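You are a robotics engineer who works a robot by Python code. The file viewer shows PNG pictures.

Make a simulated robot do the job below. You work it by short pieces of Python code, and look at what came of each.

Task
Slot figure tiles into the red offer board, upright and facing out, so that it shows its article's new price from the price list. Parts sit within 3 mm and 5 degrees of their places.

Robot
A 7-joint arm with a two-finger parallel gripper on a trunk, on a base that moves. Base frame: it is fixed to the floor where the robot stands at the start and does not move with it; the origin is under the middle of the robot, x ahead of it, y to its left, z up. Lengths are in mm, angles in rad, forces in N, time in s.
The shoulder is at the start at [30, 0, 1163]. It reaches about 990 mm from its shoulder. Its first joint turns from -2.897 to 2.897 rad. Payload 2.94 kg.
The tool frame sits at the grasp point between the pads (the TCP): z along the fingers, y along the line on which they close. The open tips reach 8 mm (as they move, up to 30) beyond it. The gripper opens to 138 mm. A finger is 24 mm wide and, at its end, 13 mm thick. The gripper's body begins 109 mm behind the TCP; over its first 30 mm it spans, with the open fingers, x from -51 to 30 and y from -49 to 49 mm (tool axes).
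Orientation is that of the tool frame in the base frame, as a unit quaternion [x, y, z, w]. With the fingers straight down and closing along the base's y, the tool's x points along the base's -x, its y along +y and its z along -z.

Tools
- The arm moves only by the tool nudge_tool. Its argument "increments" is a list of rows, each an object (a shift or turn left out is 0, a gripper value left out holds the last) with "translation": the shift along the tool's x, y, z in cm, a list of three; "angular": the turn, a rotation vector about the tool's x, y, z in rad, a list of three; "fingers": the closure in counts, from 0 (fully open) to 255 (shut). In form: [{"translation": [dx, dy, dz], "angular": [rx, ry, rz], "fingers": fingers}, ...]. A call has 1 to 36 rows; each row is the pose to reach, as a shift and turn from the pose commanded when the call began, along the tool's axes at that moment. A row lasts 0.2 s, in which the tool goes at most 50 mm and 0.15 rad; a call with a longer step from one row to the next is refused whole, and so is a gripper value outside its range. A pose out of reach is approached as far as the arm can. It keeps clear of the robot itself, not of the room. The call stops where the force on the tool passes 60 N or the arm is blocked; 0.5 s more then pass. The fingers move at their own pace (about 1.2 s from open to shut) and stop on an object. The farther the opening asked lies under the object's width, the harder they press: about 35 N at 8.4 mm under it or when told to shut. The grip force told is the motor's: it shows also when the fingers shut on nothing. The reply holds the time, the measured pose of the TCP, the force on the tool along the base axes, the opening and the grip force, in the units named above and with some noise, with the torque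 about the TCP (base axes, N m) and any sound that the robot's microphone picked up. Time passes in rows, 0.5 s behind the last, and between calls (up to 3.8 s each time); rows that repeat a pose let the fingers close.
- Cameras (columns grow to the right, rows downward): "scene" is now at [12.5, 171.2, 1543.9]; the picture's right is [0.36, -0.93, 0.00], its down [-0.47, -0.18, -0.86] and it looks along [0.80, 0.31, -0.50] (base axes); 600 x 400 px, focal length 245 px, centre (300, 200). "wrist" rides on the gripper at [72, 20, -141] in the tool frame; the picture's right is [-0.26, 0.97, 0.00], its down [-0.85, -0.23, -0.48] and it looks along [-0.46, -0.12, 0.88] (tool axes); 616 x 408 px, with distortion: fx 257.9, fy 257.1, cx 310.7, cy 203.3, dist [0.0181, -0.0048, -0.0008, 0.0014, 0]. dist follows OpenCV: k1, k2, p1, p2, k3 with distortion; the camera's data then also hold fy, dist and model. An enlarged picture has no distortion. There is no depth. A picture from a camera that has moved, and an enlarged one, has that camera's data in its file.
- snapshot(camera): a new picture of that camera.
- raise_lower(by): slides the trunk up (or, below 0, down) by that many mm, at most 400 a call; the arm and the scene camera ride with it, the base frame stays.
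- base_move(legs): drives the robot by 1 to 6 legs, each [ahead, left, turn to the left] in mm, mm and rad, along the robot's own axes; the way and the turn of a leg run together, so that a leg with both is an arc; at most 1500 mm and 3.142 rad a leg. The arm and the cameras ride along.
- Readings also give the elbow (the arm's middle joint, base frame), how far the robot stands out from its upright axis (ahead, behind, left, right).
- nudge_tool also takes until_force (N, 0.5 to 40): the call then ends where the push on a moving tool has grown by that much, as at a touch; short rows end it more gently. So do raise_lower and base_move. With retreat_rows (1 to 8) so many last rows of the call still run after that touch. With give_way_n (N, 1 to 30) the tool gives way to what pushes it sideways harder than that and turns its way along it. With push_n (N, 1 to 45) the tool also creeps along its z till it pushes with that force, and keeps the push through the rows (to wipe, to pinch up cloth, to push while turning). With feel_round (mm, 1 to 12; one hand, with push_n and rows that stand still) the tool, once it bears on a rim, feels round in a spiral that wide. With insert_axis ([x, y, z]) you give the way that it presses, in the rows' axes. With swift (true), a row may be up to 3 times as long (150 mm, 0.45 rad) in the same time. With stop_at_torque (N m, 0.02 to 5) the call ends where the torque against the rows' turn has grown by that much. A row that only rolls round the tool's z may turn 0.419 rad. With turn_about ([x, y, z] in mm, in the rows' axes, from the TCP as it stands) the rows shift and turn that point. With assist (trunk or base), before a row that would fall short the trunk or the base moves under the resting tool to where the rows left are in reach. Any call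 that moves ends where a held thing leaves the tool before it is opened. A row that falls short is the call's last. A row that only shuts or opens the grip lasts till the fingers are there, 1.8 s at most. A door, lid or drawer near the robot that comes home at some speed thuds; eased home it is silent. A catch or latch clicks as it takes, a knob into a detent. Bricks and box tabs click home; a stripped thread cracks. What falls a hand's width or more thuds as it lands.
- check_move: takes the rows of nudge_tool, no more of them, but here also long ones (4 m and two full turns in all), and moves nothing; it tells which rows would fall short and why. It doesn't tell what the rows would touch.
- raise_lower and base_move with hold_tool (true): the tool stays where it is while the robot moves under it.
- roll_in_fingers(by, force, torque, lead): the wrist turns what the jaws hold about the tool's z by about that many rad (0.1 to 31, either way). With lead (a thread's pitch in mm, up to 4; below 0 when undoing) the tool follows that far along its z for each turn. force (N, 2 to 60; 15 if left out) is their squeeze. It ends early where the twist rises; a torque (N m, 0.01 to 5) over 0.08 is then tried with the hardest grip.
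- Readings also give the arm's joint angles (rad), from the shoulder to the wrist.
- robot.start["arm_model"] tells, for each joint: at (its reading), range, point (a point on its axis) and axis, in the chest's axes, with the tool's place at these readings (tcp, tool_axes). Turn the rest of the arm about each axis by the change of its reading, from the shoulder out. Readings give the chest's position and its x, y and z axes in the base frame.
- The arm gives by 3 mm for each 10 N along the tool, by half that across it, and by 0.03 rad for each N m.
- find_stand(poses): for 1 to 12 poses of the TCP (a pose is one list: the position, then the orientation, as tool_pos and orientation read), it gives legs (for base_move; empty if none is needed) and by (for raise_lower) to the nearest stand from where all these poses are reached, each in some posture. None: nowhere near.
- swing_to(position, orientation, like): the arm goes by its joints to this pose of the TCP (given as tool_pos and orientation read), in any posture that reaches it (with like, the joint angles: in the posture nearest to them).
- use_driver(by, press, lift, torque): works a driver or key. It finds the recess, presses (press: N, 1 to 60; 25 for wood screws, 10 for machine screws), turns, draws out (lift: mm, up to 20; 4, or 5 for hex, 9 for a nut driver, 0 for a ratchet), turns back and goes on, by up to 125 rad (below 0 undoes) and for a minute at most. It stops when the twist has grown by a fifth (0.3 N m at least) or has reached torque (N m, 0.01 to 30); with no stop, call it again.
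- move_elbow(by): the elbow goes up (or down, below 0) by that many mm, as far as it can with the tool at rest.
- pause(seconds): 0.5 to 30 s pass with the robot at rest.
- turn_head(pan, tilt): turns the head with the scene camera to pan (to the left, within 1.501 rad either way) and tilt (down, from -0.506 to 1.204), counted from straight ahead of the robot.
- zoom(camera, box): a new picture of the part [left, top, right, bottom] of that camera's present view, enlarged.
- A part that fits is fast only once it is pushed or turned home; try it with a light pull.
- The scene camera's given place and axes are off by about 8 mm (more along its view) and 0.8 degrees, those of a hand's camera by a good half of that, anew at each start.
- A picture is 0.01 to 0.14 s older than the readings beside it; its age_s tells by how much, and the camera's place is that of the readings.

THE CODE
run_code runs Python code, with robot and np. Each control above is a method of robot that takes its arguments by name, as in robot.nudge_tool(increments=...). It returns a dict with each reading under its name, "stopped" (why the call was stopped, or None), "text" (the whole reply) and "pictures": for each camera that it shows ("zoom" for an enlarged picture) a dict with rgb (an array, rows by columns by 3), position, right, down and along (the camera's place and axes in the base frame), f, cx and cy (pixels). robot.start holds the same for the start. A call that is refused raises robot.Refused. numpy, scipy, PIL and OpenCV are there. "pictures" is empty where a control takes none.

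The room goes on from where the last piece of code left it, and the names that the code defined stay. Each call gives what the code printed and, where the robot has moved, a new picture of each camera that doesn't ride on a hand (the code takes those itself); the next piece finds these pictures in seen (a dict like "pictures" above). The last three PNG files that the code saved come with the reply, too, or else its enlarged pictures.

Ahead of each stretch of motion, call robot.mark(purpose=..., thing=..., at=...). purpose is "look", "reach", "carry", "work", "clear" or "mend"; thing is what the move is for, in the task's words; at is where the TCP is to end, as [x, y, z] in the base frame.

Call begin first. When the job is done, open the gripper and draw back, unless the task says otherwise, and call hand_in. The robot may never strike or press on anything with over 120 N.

Request:
begin()

```text
The code runs in /workdir/runs/start0.
time: 0.0
tool_pos: [448.5, 95.0, 1231.7]
orientation: [0.0, 1.0, 0.0, 0.0]
wrist_force: [0.4, 0.9, 0.5]
ft_torque: [-0.04, 0.0, -0.02]
opening: 138.3
grip_force: 0.0
joint angles: [-0.234, 0.12, -0.009, 1.583, 0.002, 1.438, 0.223]
elbow: [105.1, 18.1, 1513.9]
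trunk travel left (down, up): [-383.0, 70.0]
robot x, y, heading: [-0.9, -0.1, -0.0]
stands out: [499.0, 283.0, 283.0, 283.0]
chest position: [-0.2, 0.2, 1164.1]
chest axes: [[1.0, 0.0, 0.0], [0.0, 1.0, 0.0], [0.0, 0.0, 1.0]]
head pan, tilt: [0.374, 0.529]
at 0 s; pictures: scene
```

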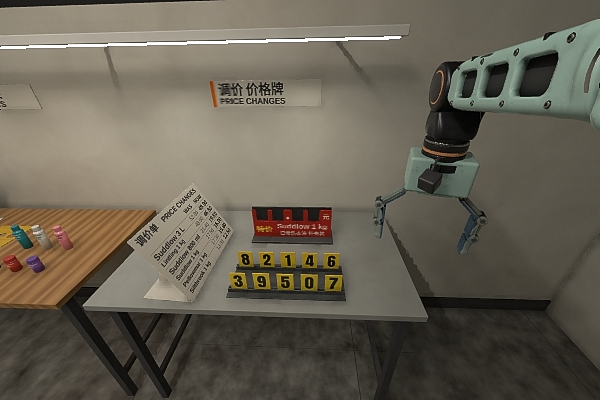

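```python
print(robot.start.keys())
print(robot.start['arm_model'])
for k,v in robot.start['pictures'].items():
    print(k,{a:b for a,b in v.items() if a!='rgb'})
z1=robot.zoom(camera='scene',box=[120,175,255,310])
z2=robot.zoom(camera='scene',box=[240,190,345,260])
z3=robot.zoom(camera='scene',box=[215,230,360,320])
print(z1['text'])
```

```text
dict_keys(['stopped', 'text', 'time', 'tool_pos', 'orientation', 'wrist_force', 'ft_torque', 'opening', 'grip_force', 'joint angles', 'elbow', 'trunk travel left (down, up)', 'robot x, y, heading', 'stands out', 'chest position', 'chest axes', 'head pan, tilt', 'pictures', 'arm_model'])
{'at': [-0.233, 0.12008, -0.00925, 1.58371, 0.0014, 1.4378, 0.22305], 'range': [[-2.86234, 2.86234], [-1.46608, 2.05949], [-2.56563, 2.56563], [0.03491, 2.56563], [-2.86234, 2.86234], [-2.00713, 2.00713], [-3.00197, 3.00197]], 'point': [[30.0, 0.0, -140.0], [30.0, 0.0, 0.0], [42.6, 3.0, 107.2], [105.1, 17.5, 353.3], [217.7, 43.2, 372.4], [447.7, 95.5, 340.8], [447.7, 95.5, 270.8]], 'axis': [[0.0, 0.0, -1.0], [-0.231, 0.973, 0.0], [0.1165, 0.0277, 0.9928], [-0.2221, 0.975, -0.0011], [0.9665, 0.22, -0.1325], [-0.2219, 0.9751, 0.0002], [0.0001, 0.0003, -1.0]], 'slides': [False, False, False, False, False, False, False], 'tcp': [447.8, 95.6, 68.8], 'tool_axes': [[-1.0, -0.0007, -0.0001], [-0.0007, 1.0, 0.0003], [0.0001, 0.0003, -1.0]]}
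scene {'position': array([  12.5,  171.2, 1543.9]), 'right': array([ 0.3646, -0.9312,  0.    ]), 'down': array([-0.4697, -0.1839, -0.8635]), 'along': array([ 0.804 ,  0.3148, -0.5044]), 'f': 244.8, 'cx': 300.0, 'cy': 200.0, 'age_s': 0.101}
wrist {'position': array([ 375.5,  115.2, 1373.7]), 'right': array([2.611e-01, 9.654e-01, 4.000e-04]), 'down': array([ 0.8487, -0.2297,  0.4765]), 'along': array([ 0.46  , -0.124 , -0.8792]), 'f': 257.9, 'cx': 310.7, 'cy': 203.3, 'fy': 257.1, 'dist': array([ 0.0181, -0.0048, -0.0008,  0.0014,  0.    ]), 'model': 'radial', 'age_s': 0.097}
2.96 times; it has an f, cx and cy of its own
at 0 s; pictures: 002_zoom.png, 003_zoom.png, 004_zoom.png
```

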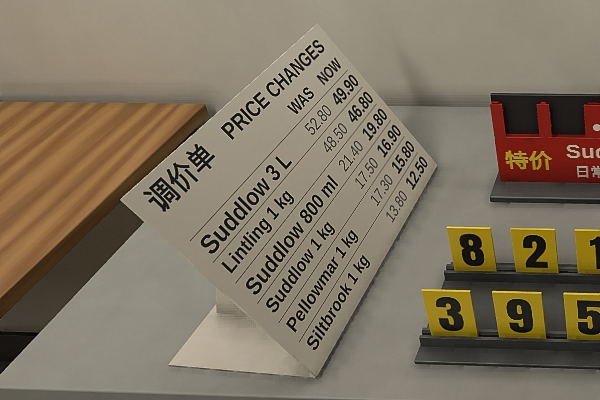

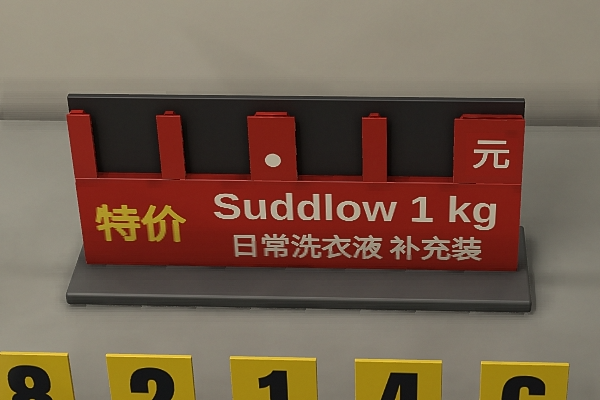

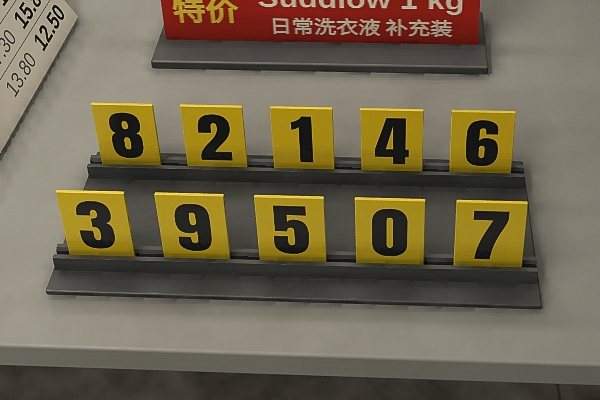

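```python
from PIL import Image
import cv2
z1=robot.zoom(camera='scene',box=[160,215,235,290])
w=robot.snapshot(camera='wrist')
Image.fromarray(z1['pictures']['zoom']['rgb']).save('a.png')
Image.fromarray(w['pictures']['wrist']['rgb']).save('b.png')
z=robot.zoom(camera='scene',box=[120,175,255,310])['pictures']['zoom']
src=np.float32([[121,199],[318,24],[438,165],[316,377]])
H=cv2.getPerspectiveTransform(src,np.float32([[0,0],[800,0],[800,560],[0,560]]))
Image.fromarray(cv2.warpPerspective(z['rgb'],H,(800,560),flags=cv2.INTER_CUBIC)).save('c.png')
print({a:b for a,b in z.items() if a!='rgb'})
```

```text
{'position': array([  12.5,  171.2, 1543.9]), 'right': array([ 0.3646, -0.9312,  0.    ]), 'down': array([-0.4697, -0.1839, -0.8635]), 'along': array([ 0.804 ,  0.3148, -0.5044]), 'f': 725.3, 'cx': 633.3, 'cy': 74.1, 'age_s': 0.101}
at 0 s; pictures: a.png, b.png, c.png
```

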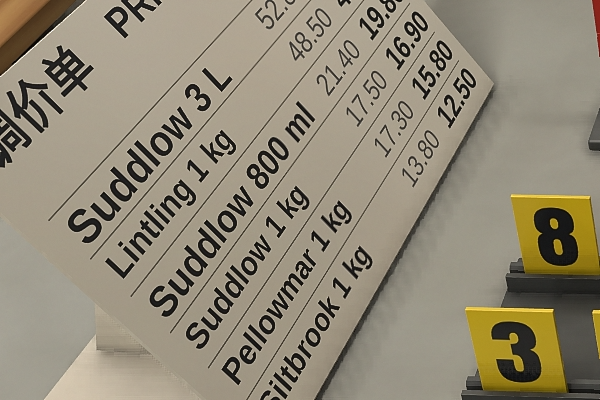

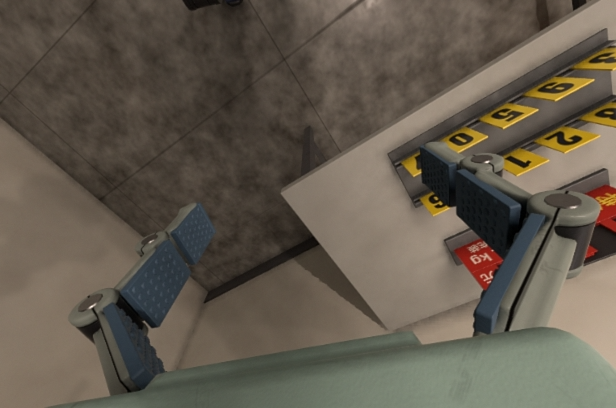

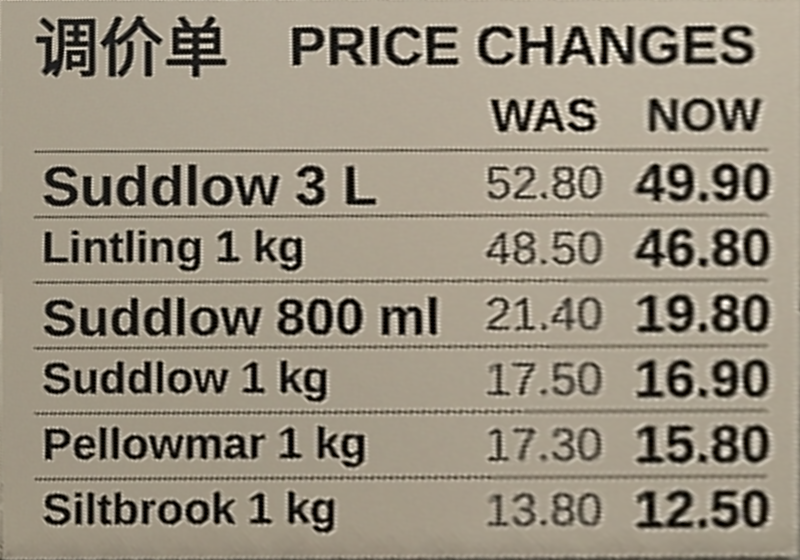

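```python
def zm(cam,box,name=None,scale=2):
    p=robot.zoom(camera=cam,box=box)['pictures']['zoom']
    if name:
        im=Image.fromarray(p['rgb']); im.resize((im.width*scale,im.height*scale),Image.BICUBIC).save(name)
    return p
S_board=zm('scene',[243,192,343,258.67],'a.png')
W_a=zm('wrist',[380,20,616,220],'b.png')
W_b=zm('wrist',[430,160,616,300],'c.png')
for p in (S_board,W_a,W_b): print(p['rgb'].shape,{a:b for a,b in p.items() if a!='rgb'})
```

```text
(400, 600, 3) {'position': array([  12.5,  171.2, 1543.9]), 'right': array([ 0.3646, -0.9312,  0.    ]), 'down': array([-0.4697, -0.1839, -0.8635]), 'along': array([ 0.804 ,  0.3148, -0.5044]), 'f': 1467.9, 'cx': 342.0, 'cy': 48.0, 'age_s': 0.101}
(411, 616, 3) {'position': array([ 375.5,  115.2, 1373.7]), 'right': array([2.611e-01, 9.654e-01, 4.000e-04]), 'down': array([ 0.8487, -0.2297,  0.4765]), 'along': array([ 0.46  , -0.124 , -0.8792]), 'f': 533.5, 'cx': -22.3, 'cy': 376.0, 'age_s': 0.097}
(411, 616, 3) {'position': array([ 375.5,  115.2, 1373.7]), 'right': array([2.611e-01, 9.654e-01, 4.000e-04]), 'down': array([ 0.8487, -0.2297,  0.4765]), 'along': array([ 0.46  , -0.124 , -0.8792]), 'f': 758.5, 'cx': -291.4, 'cy': 126.8, 'age_s': 0.097}
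at 0 s; pictures: a.png, b.png, c.png
```

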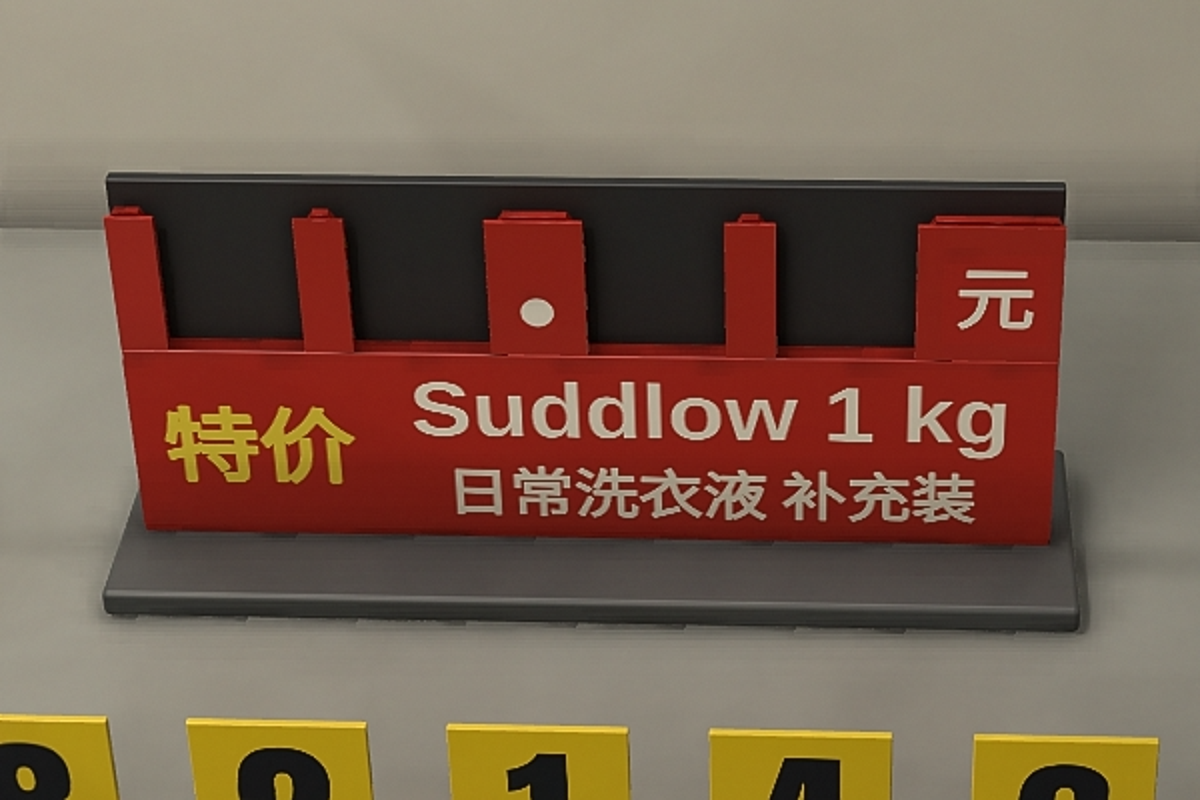

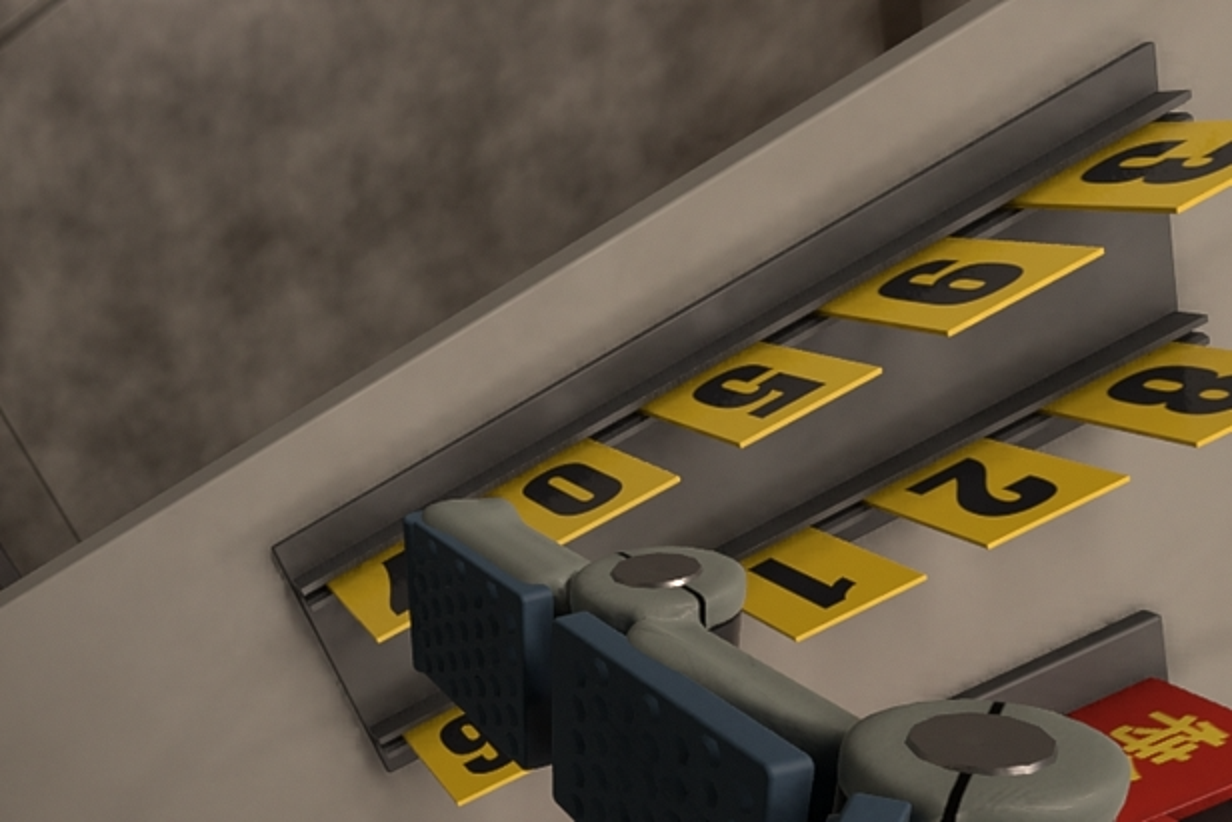

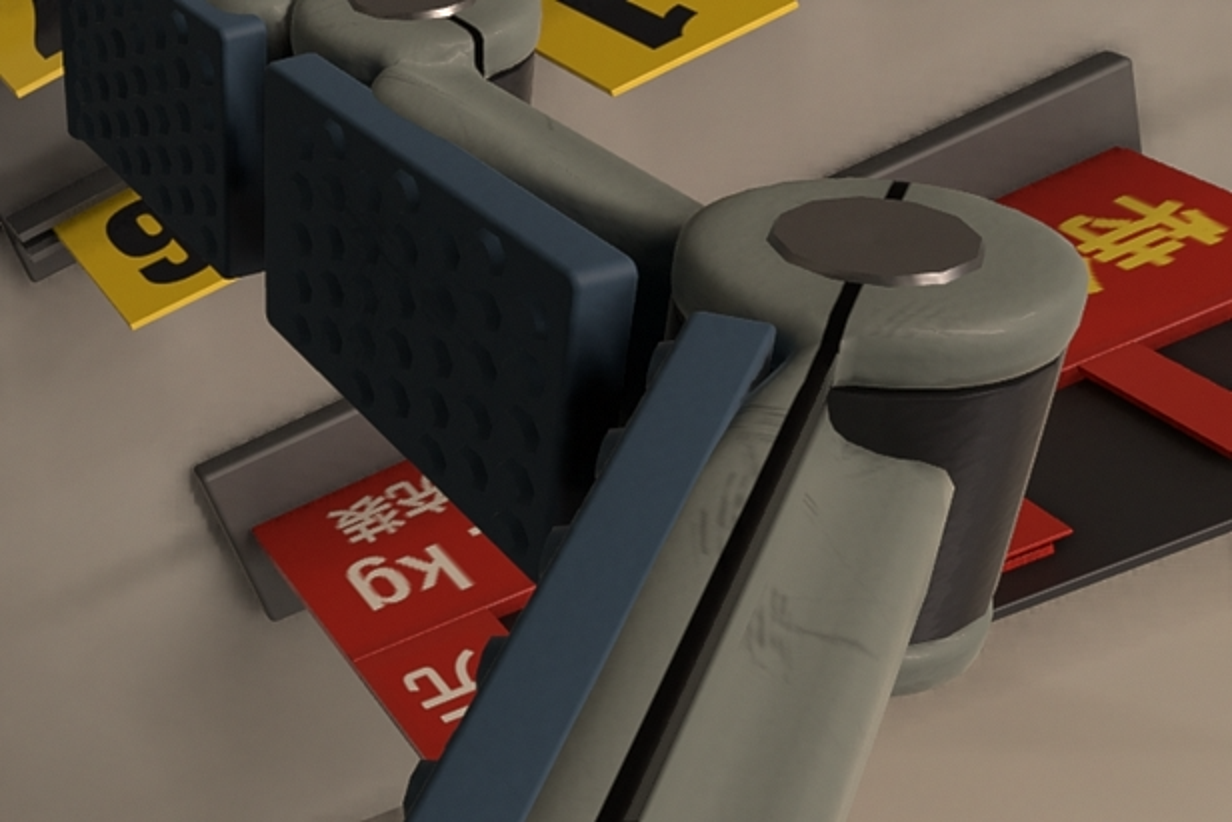

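```python
S_r1=zm('scene',[218,240,318,306.67],'a.png')
S_r2=zm('scene',[258,240,358,306.67],'b.png')
S_full=robot.start['pictures']['scene']
S_t=zm('scene',[60,100,450,360],'c.png')
```

```text
at 0 s; pictures: a.png, b.png, c.png
```

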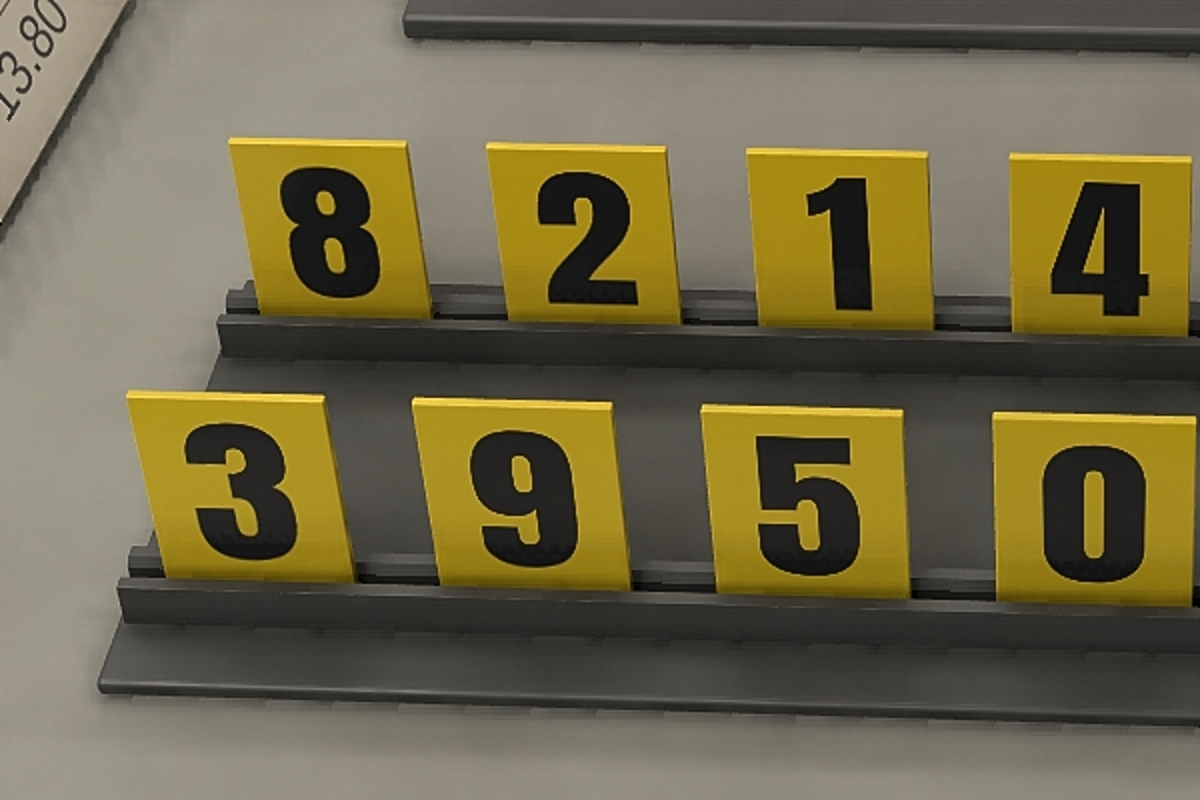

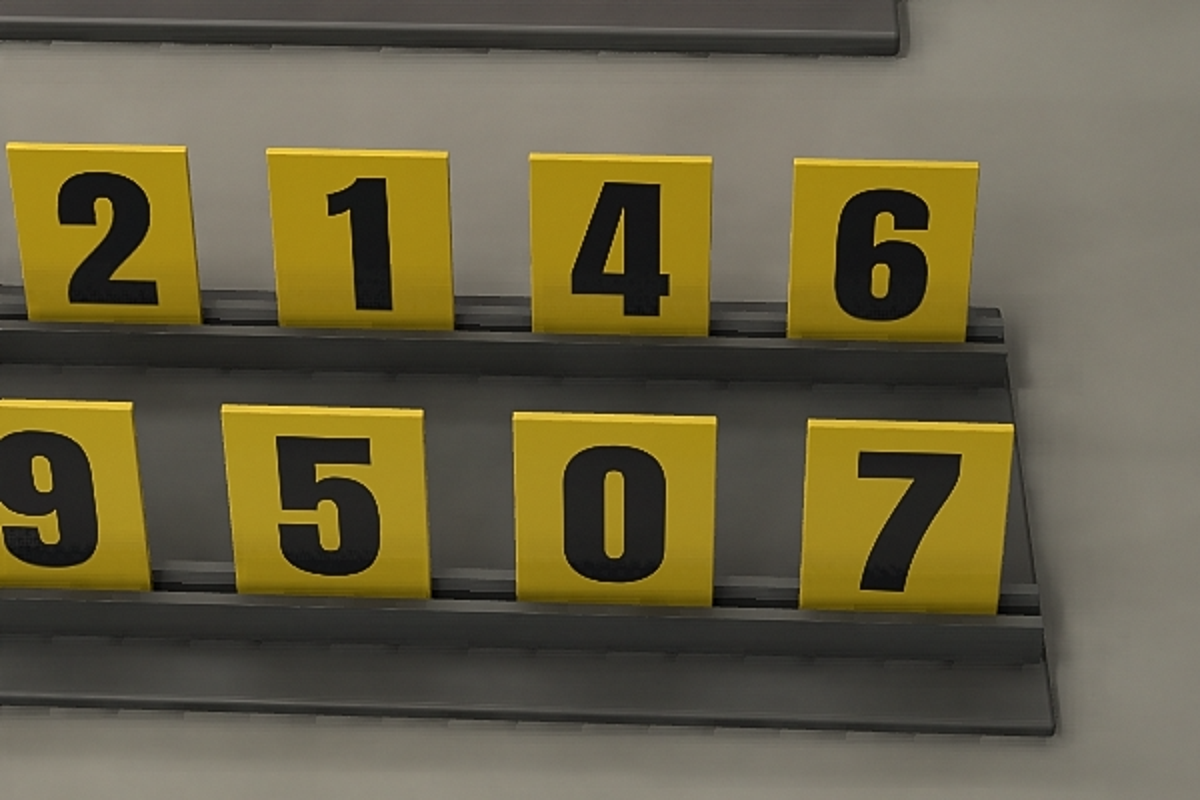

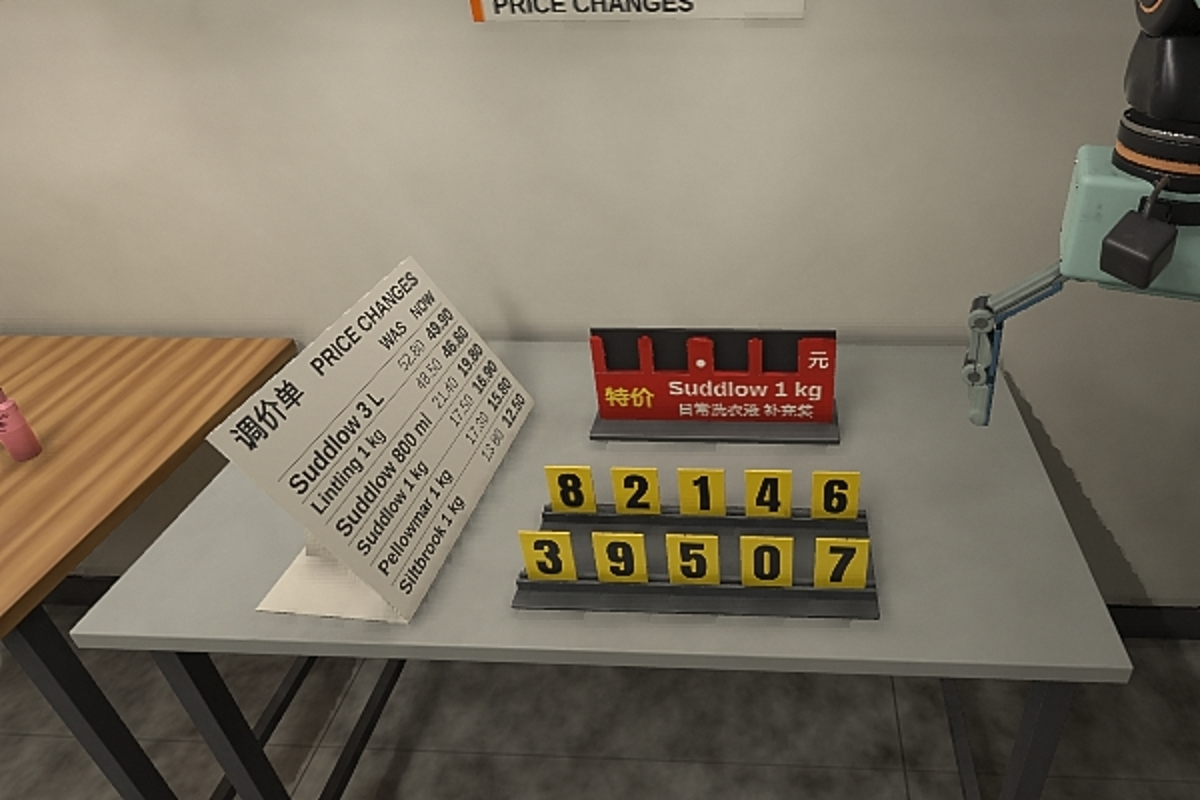

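```python
np.set_printoptions(precision=2,suppress=True,linewidth=150)
def ray(p,u,v,s=2):
    u=u/s; v=v/s
    d=np.array(p['along'])+np.array(p['right'])*(u-p['cx'])/p['f']+np.array(p['down'])*(v-p['cy'])/p['f']
    return np.array(p['position'],float),d/np.linalg.norm(d)
def tri(*rays):
    A=np.zeros((3,3));b=np.zeros(3)
    for o,d in rays:
        M=np.eye(3)-np.outer(d,d);A+=M;b+=M@o
    x=np.linalg.solve(A,b)
    return x,[float(np.linalg.norm(np.cross(x-o,d))) for o,d in rays]
def onz(r,z):
    o,d=r;return o+d*(z-o[2])/d[2]
pts={
'9L':(ray(S_r1,412,400),ray(W_a,1103,250)),
'9R':(ray(S_r1,612,405),ray(W_a,949,333)),
'5L':(ray(S_r1,701,408),ray(W_a,881,370)),
'5R':(ray(S_r1,903,412),ray(W_a,742,445)),
'0L':(ray(S_r1,993,415),ray(W_a,680,479)),
'3R':(ray(S_r1,325,398),ray(W_a,1175,211)),
'7R':(ray(S_r2,1014,427),ray(W_a,380,641)),
'2L':(ray(S_r1,486,145),ray(W_a,1129,478)),
'2R':(ray(S_r1,667,149),ray(W_a,989,546)),
'1L':(ray(S_r1,747,151),ray(W_a,927,577)),
'1R':(ray(S_r1,928,154),ray(W_a,798,639)),
'6R':(ray(S_r2,979,165),ray(W_a,459,803)),
'Bbl':(ray(S_board,146,529),ray(W_b,1117,148)),
'Bbr':(ray(S_board,1049,544),ray(W_b,252,528)),
'Bmr':(ray(S_board,1059,362),ray(W_b,355,660)),
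'rackFL':(ray(S_r1,98,688),ray(W_a,1151,43)),
'rackFR':(ray(S_r2,1055,730),ray(W_a,272,548)),
}
P={}
for k,r in pts.items():
    P[k],e=tri(*r);print(k,P[k],np.round(e,1))
```

```text
9L [519.49 550.18 897.33] [5.4 5.4]
9R [536.53 493.88 899.83] [5.2 5.2]
5L [545.45 469.81 898.73] [4.9 4.9]
5R [561.89 413.58 902.25] [4.7 4.7]
0L [571.13 389.5  900.83] [4.4 4.4]
3R [511.49 574.51 896.97] [5.6 5.6]
7R [612.43 254.25 906.63] [4. 4.]
2L [623.95 585.03 895.23] [5.3 5.3]
2R [639.63 527.61 898.95] [5.1 5.1]
1L [649.01 503.82 897.79] [5. 5.]
1R [664.8  447.5  901.07] [4.4 4.4]
6R [713.63 287.41 906.24] [3. 3.]
Bbl [799.   711.44 807.84] [6.4 6.4]
Bbr [901.49 368.1  819.68] [2.9 2.9]
Bmr [900.78 369.1  905.98] [2.4 2.4]
rackFL [461.23 634.87 804.24] [7.6 7.6]
rackFR [589.27 229.59 816.11] [4.4 4.4]
at 0 s; pictures: none, as the robot has not moved
```

```python
from scipy.optimize import least_squares
from scipy.spatial.transform import Rotation as Rot
def camR(p):
    R=np.array([p['right'],p['down'],p['along']],float).T
    U,_,Vt=np.linalg.svd(R);return U@Vt
def proj(p,X,e=np.zeros(6)):
    R=camR(p); o=np.array(p['position'])+R@e[:3]; R=R@Rot.from_rotvec(e[3:]).as_matrix()
    c=(np.atleast_2d(X)-o)@R
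    return np.c_[p['cx']+p['f']*c[:,0]/c[:,2],p['cy']+p['f']*c[:,1]/c[:,2]]
def rayc(p,u,v,e,s=2):
    R=camR(p); o=np.array(p['position'])+R@e[:3]; R=R@Rot.from_rotvec(e[3:]).as_matrix()
    d=R@np.array([(u/s-p['cx'])/p['f'],(v/s-p['cy'])/p['f'],1]);return o,d/np.linalg.norm(d)
rows={'3':(0,-2),'9':(0,-1),'5':(0,0),'0':(0,1),'7':(0,2),'8':(1,-2),'2':(1,-1),'1':(1,0),'4':(1,1),'6':(1,2)}
obsS=[('9L',S_r1,412,402),('9R',S_r1,612,407),('5L',S_r1,701,410),('5R',S_r1,903,414),('0L',S_r1,993,417),('3R',S_r1,325,400),('3L',S_r1,126,396),('7R',S_r2,1014,429),('7L',S_r2,807,425),('0R',S_r2,717,422),
('2L',S_r1,486,147),('2R',S_r1,667,151),('1L',S_r1,747,153),('1R',S_r1,928,156),('6R',S_r2,979,167),('6L',S_r2,794,163),('8L',S_r1,229,142),('8R',S_r1,407,145),
('Bbl',S_board,146,529),('Bbr',S_board,1049,544),('Bmr',S_board,1059,362),('Bml',S_board,122,350),('Btl',S_board,104,217),('Btr',S_board,1066,226),
('TFR',S_t,1133,668),('TFL',S_t,70,633),('TBR',S_t,992,346)]
W_full=zm('wrist',[200,100,500,350],'a.png')
obsW=[('9L',W_a,1103,248),('9R',W_a,948,331),('5L',W_a,881,368),('5R',W_a,741,443),('0L',W_a,680,477),('3R',W_a,1175,209),('7R',W_a,379,639),('2L',W_a,1129,476),('2R',W_a,988,544),('1L',W_a,927,575),('1R',W_a,797,637),('6R',W_a,458,801),('Bbl',W_b,1117,148),('Bbr',W_b,252,528),('Bmr',W_b,355,660)]
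def model0(q):
    rx,ry,ryaw,zt,tw,pitch,gap,bx,by,byaw,bz,bw,h1,h2=q[:14]
    n=np.array([np.cos(ryaw),np.sin(ryaw),0]);r=np.array([n[1],-n[0],0]);M={}
    for k,(i,j) in rows.items():
        c=np.array([rx,ry,zt])+n*gap*i+r*pitch*j
        M[k+'L']=c-r*tw/2;M[k+'R']=c+r*tw/2;M[k]=c
    n=np.array([np.cos(byaw),np.sin(byaw),0]);r=np.array([n[1],-n[0],0])
    for a,h in (('b',0),('m',h1),('t',h2)):
        M['B'+a+'l']=np.array([bx,by,bz+h])-r*bw/2;M['B'+a+'r']=np.array([bx,by,bz+h])+r*bw/2
    return M
def res(q):
    M=model0(q);eS=q[14:20];eW=q[20:26];R=[]
    for k,p,u,v in obsS:
        if k in M:R+=list((proj(p,M[k],eS)[0]-[u/2,v/2])/0.7)
    for k,p,u,v in obsW:R+=list((proj(p,M[k],eW)[0]-[u/2,v/2])/0.7)
    R+=list(eS/[5,5,8,.008,.008,.008])+list(eW/[3,3,4,.005,.005,.005])
    return np.array(R)
q0=np.r_[553,441,.3,900,60,85,110,850,540,.29,812,360,86,150,np.zeros(12)]
s=least_squares(res,q0,x_scale='jac');q=s.x
print(q[:14],np.degrees(q[[2,9]]),q[14:17],np.degrees(q[17:20]),q[20:23],np.degrees(q[23:26]),np.sqrt(np.mean(s.fun**2)))
print(np.sqrt(np.diag(np.linalg.inv(s.jac.T@s.jac))))
eS=q[14:20];eW=q[20:26];M0=model0(q)
zt=q[10]-10
for k,p,u,v in obsS[-3:]: print(k,onz(rayc(p,u,v,eS),zt))
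for k in '1690':print(k,M0[k])
print('legs', onz(rayc(S_full,133,394,eS,1),0),onz(rayc(S_full,166,398,eS,1),0))
```

```text
[556.36 449.45   0.31 900.18  58.3   84.21 108.7  856.69 547.77   0.31 814.43 357.97  86.68 147.18] [18.01 18.03] [-1.58  1.49  2.28] [ 0.54 -0.11  1.17] [-0.46  0.59 -0.7 ] [-0.05  0.25 -0.12] 0.48619377762866767
[ 6.42  6.9   0.   11.18  1.21  1.73  2.28 13.11  9.57  0.   13.69  7.78  1.96  3.23  3.86  3.18  6.78  0.    0.    0.    2.71  2.79  3.71  0.
  0.    0.  ]
TFR [628.85 -25.7  804.43]
TFL [ 261.8  1102.08  804.43]
TBR [1231.22  167.05  804.43]
1 [659.74 483.05 900.18]
6 [711.81 322.88 900.18]
9 [530.33 529.53 900.18]
0 [582.4  369.36 900.18]
legs [ 266.21 1261.67    0.  ] [ 315.06 1079.57    0.  ]
at 0 s; pictures: a.png
```

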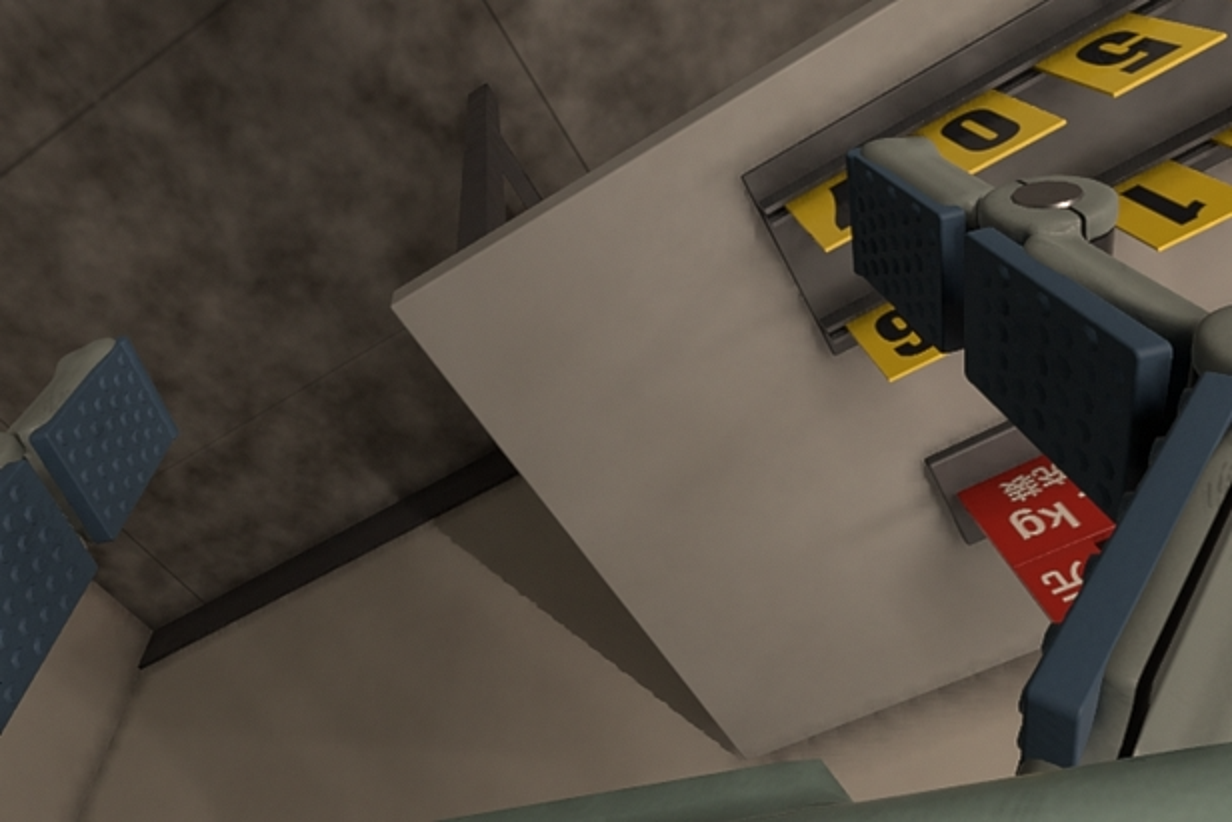

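```python
yaw=np.radians(18.0)
nv=np.array([np.cos(yaw),np.sin(yaw),0]);rv=np.array([nv[1],-nv[0],0]);zv=np.array([0,0,1.])
def NR(n,r,z):return nv*n+rv*r+zv*z
def toNR(p):p=np.asarray(p);return np.stack([p@nv,p@rv,p@zv],-1)
Rg=np.array([rv,-nv,-zv]).T;print(np.linalg.det(Rg))
qg=Rot.from_matrix(Rg).as_quat();print(qg)
poses=[list(NR(990,r,z))+list(qg) for r in(-391,-159) for z in(975,1080)]+[list(M0[k]-[0,0,10])+list(qg) for k in '1690']
f=robot.find_stand(poses=[[float(x) for x in p] for p in poses]);print(f['text'])
print({k:v for k,v in robot.start.items() if k not in('pictures','text','arm_model')})
zm('wrist',[130,0,330,133],'a.png')
S_lamp=zm('scene',[200,0,500,200],'b.png')
S_b1=zm('scene',[248,200,298,233.3],'c.png')
```

```text
0.9999999999999999
[ 0.81 -0.59  0.    0.  ]
legs: [[300.0, 375.0, 0.0]]
by: -100.0
{'stopped': None, 'time': 0.0, 'tool_pos': [448.5, 95.0, 1231.7], 'orientation': [0.0, 1.0, 0.0, 0.0], 'wrist_force': [0.4, 0.9, 0.5], 'ft_torque': [-0.04, 0.0, -0.02], 'opening': 138.3, 'grip_force': 0.0, 'joint angles': [-0.234, 0.12, -0.009, 1.583, 0.002, 1.438, 0.223], 'elbow': [105.1, 18.1, 1513.9], 'trunk travel left (down, up)': [-383.0, 70.0], 'robot x, y, heading': [-0.9, -0.1, -0.0], 'stands out': [499.0, 283.0, 283.0, 283.0], 'chest position': [-0.2, 0.2, 1164.1], 'chest axes': [[1.0, 0.0, 0.0], [0.0, 1.0, 0.0], [0.0, 0.0, 1.0]], 'head pan, tilt': [0.374, 0.529]}
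at 0 s; pictures: scene, a.png, b.png, c.png
```

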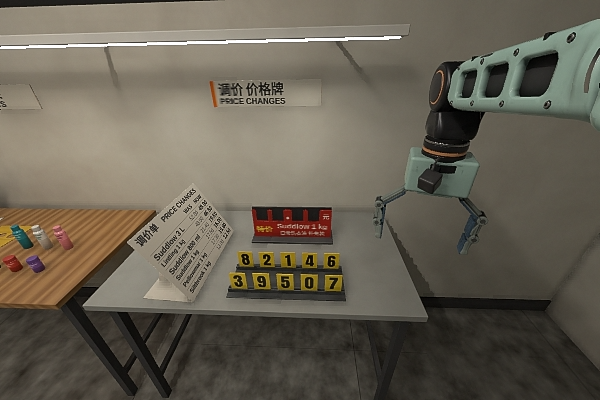

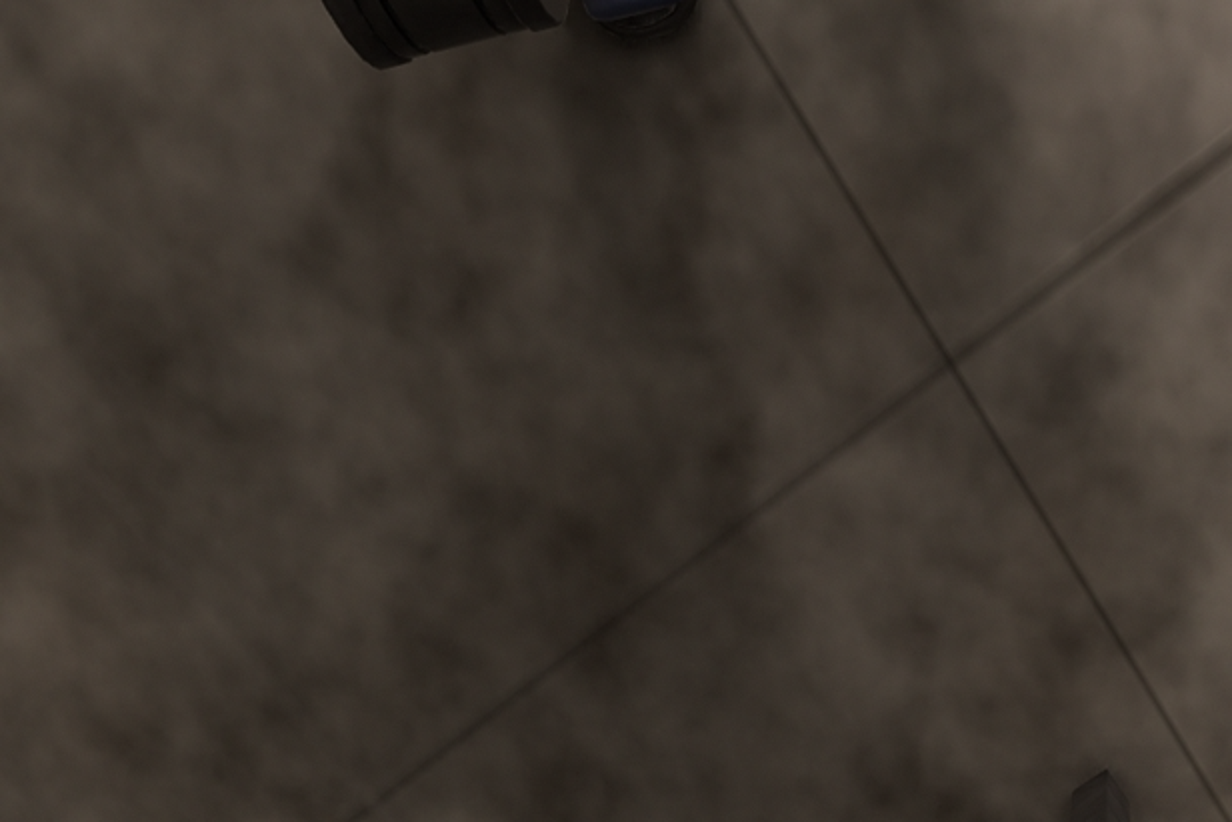

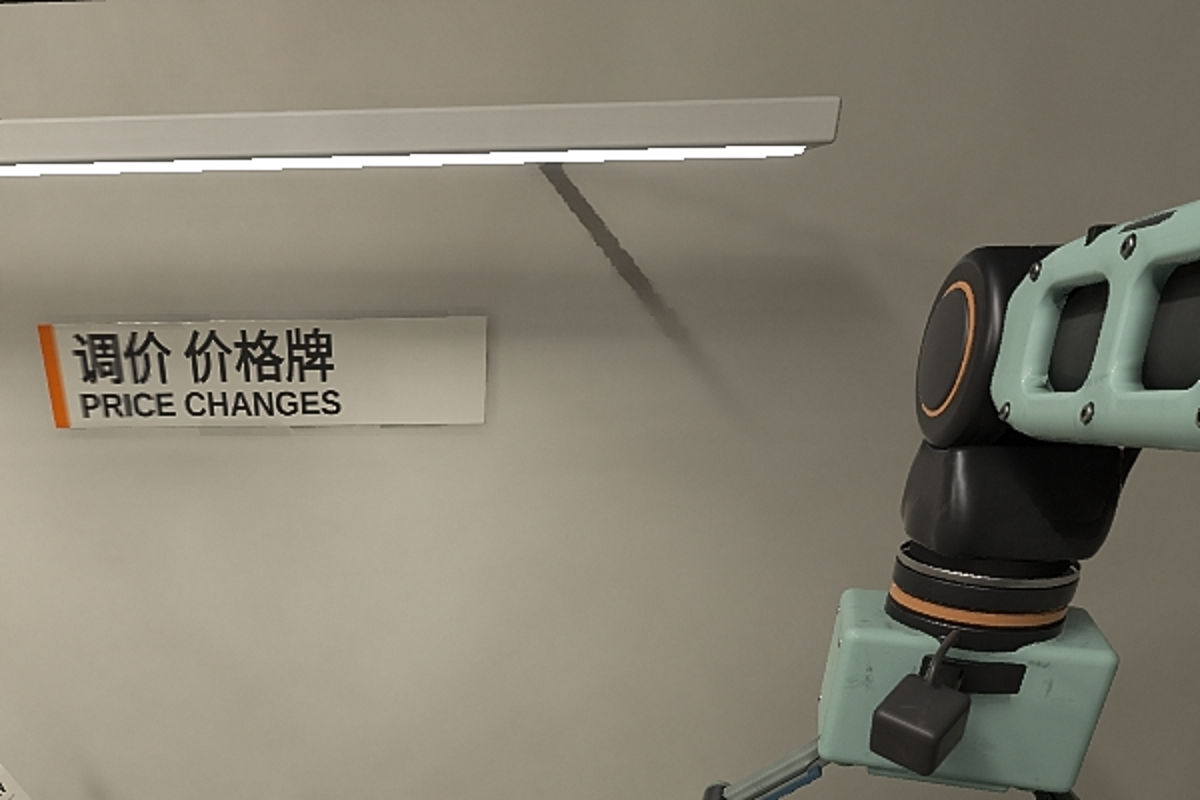

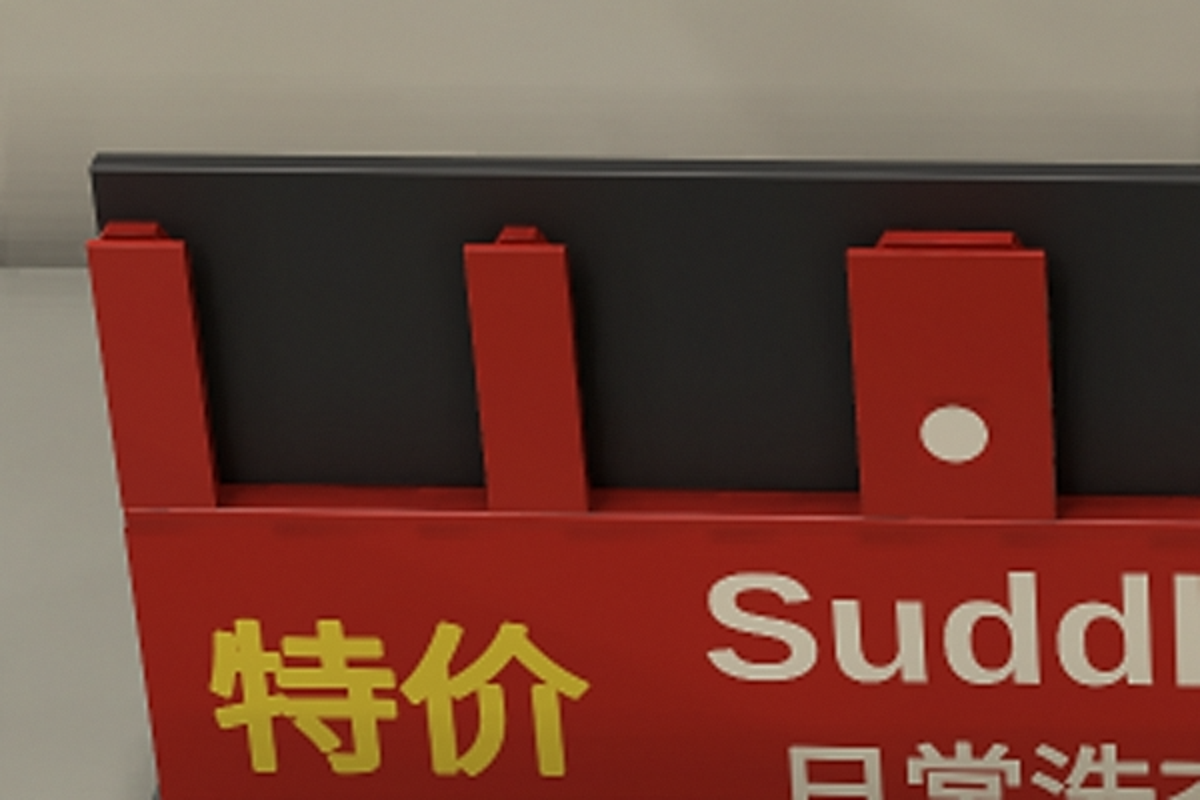

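```python
tgt=NR(350,-265,0);th=yaw
V=np.array([[np.sin(th),-(1-np.cos(th))],[1-np.cos(th),np.sin(th)]])/th
al=np.linalg.solve(V,tgt[:2]);print(tgt,al)
robot.mark(purpose='reach',thing='figure tile 1',at=[float(x) for x in M0['1']])
r=robot.base_move(legs=[[float(al[0]),float(al[1]),float(th)]])
print(r['text'])
last=r
print(toNR(list(r['robot x, y, heading'][:2])+[0]),toNR(r['tool_pos']))
```

```text
[250.98 360.19   0.  ] [305.49 317.79]
time: 3.5
tool_pos: [641.0, 591.2, 1232.1]
orientation: [-0.159, 0.987, 0.0, 0.0]
wrist_force: [0.6, -0.1, 0.0]
ft_torque: [0.02, -0.02, -0.02]
opening: 138.3
grip_force: 0.0
joint angles: [-0.234, 0.12, -0.009, 1.583, 0.002, 1.438, 0.223]
elbow: [341.7, 411.6, 1515.7]
trunk travel left (down, up): [-383.0, 70.0]
robot x, y, heading: [245.5, 359.6, 0.316]
stands out: [499.0, 283.0, 283.0, 283.0]
chest position: [245.7, 361.2, 1163.4]
chest axes: [[0.9504, 0.311, 0.0002], [-0.311, 0.9504, 0.0], [-0.0001, -0.0001, 1.0]]
head pan, tilt: [0.374, 0.529]
[ 344.61 -266.14    0.  ] [ 792.32 -364.18 1232.1 ]
at 4 s; pictures: scene
```

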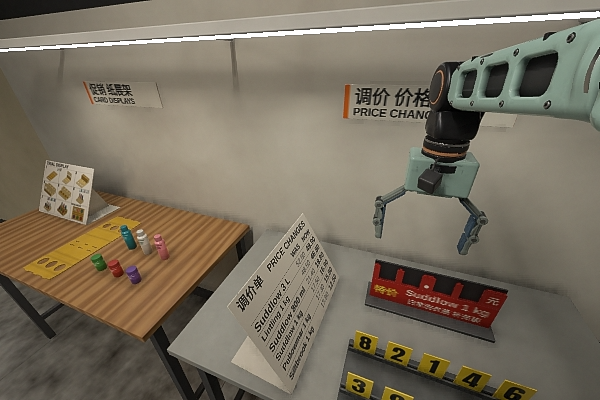

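```python
S1_board=zm('scene',[355,245,515,351.67])
robot.mark(purpose='look',thing='red offer board and figure tiles',at=[float(x) for x in last['tool_pos']])
r=robot.turn_head(pan=-0.28,tilt=0.92);last=r
print(r['text'])
S2=robot.snapshot(camera='scene')['pictures']['scene'];print({a:b for a,b in S2.items() if a!='rgb'})
W2=robot.snapshot(camera='wrist')['pictures']['wrist'];print({a:b for a,b in W2.items() if a!='rgb'})
def sv(p,name,scale=2):
    im=Image.fromarray(p['rgb']); im.resize((im.width*scale,im.height*scale),Image.BICUBIC).save(name)
sv(W2,'a.png')
```

```text
time: 5.0
tool_pos: [641.3, 591.7, 1232.0]
orientation: [-0.159, 0.987, 0.0, 0.0]
wrist_force: [0.5, -0.7, -0.8]
ft_torque: [-0.03, 0.04, 0.0]
opening: 138.3
grip_force: 0.1
joint angles: [-0.234, 0.12, -0.009, 1.583, 0.002, 1.438, 0.223]
elbow: [341.7, 411.6, 1515.7]
trunk travel left (down, up): [-383.0, 70.0]
robot x, y, heading: [245.7, 359.9, 0.316]
stands out: [499.0, 283.0, 283.0, 283.0]
chest position: [246.0, 361.6, 1163.4]
chest axes: [[0.9504, 0.3111, 0.0], [-0.3111, 0.9504, 0.0], [0.0, 0.0, 1.0]]
head pan, tilt: [-0.279, 0.922]
{'position': array([ 208.3,  468. , 1508.1]), 'right': array([ 0.04, -1.  ,  0.  ]), 'down': array([-0.8 , -0.03, -0.6 ]), 'along': array([ 0.6 ,  0.02, -0.8 ]), 'f': 244.8, 'cx': 300.0, 'cy': 200.0, 'age_s': 0.09}
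{'position': array([ 567.9,  586.2, 1372.7]), 'right': array([-0.05,  1.  ,  0.  ]), 'down': array([0.88, 0.05, 0.48]), 'along': array([ 0.48,  0.03, -0.88]), 'f': 257.9, 'cx': 310.7, 'cy': 203.3, 'fy': 257.1, 'dist': array([ 0.02, -0.  , -0.  ,  0.  ,  0.  ]), 'model': 'radial', 'age_s': 0.085}
at 5 s; pictures: scene, a.png
```

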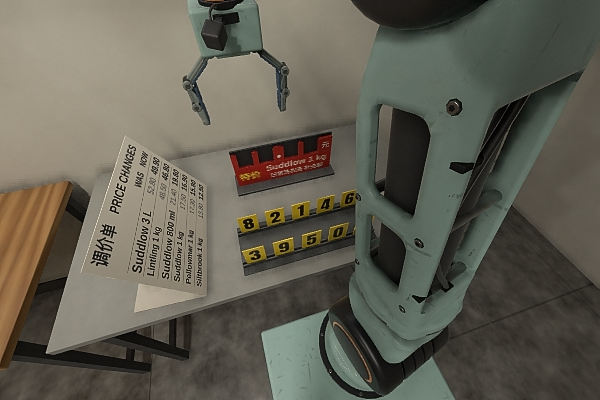

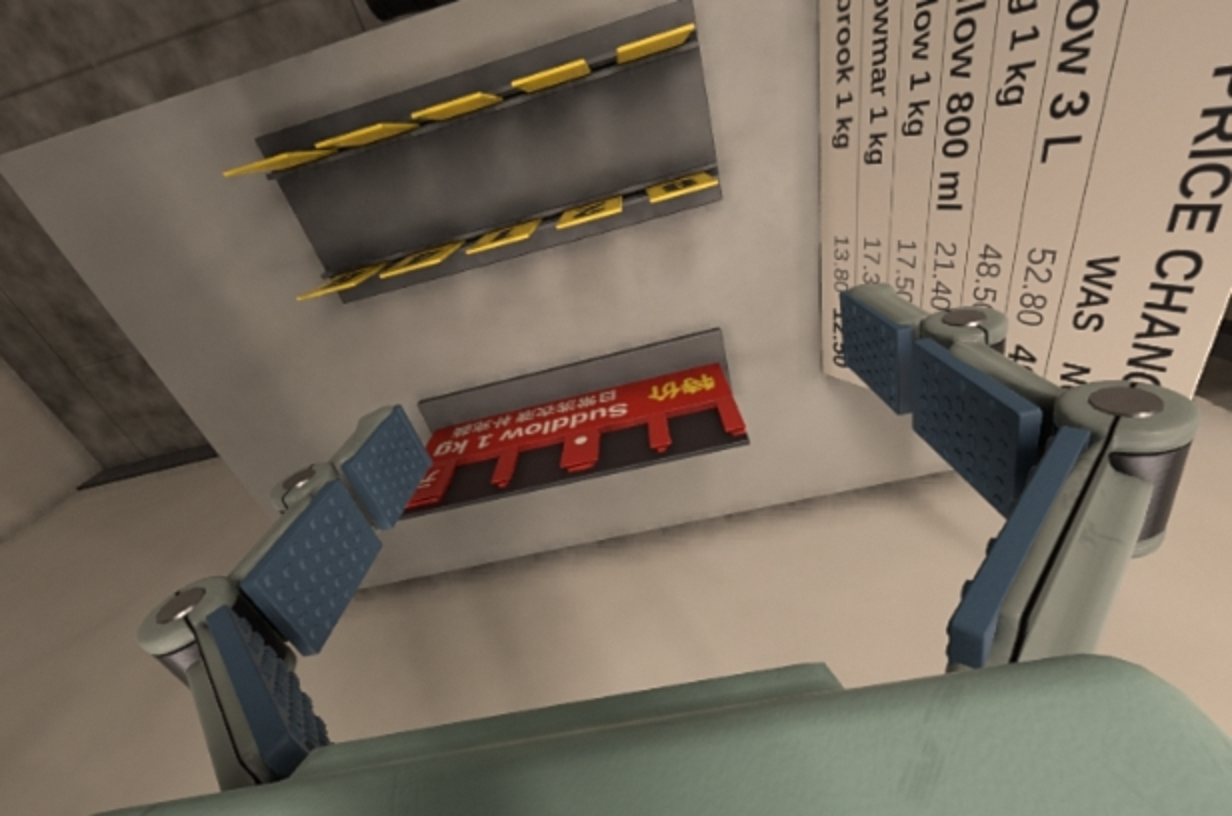

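```python
S2_board=zm('scene',[222,120,342,200],'a.png')
S2_rack=zm('scene',[225,183,369,279],'b.png')
W2_board=zm('wrist',[195,150,385,277],'c.png')
W2_rack=zm('wrist',[105,0,365,173])
W2_r1=zm('wrist',[140,50,290,150])
W2_r2=zm('wrist',[200,8,365,118])
W2_b1=zm('wrist',[275,175,380,245])
W2_b2=zm('wrist',[200,192,305,262])
S2_b1=zm('scene',[222,135,292,181.67])
S2_b2=zm('scene',[270,125,340,171.67])
S2_grip=zm('scene',[165,35,309,131])
```

```text
at 5 s; pictures: a.png, b.png, c.png
```

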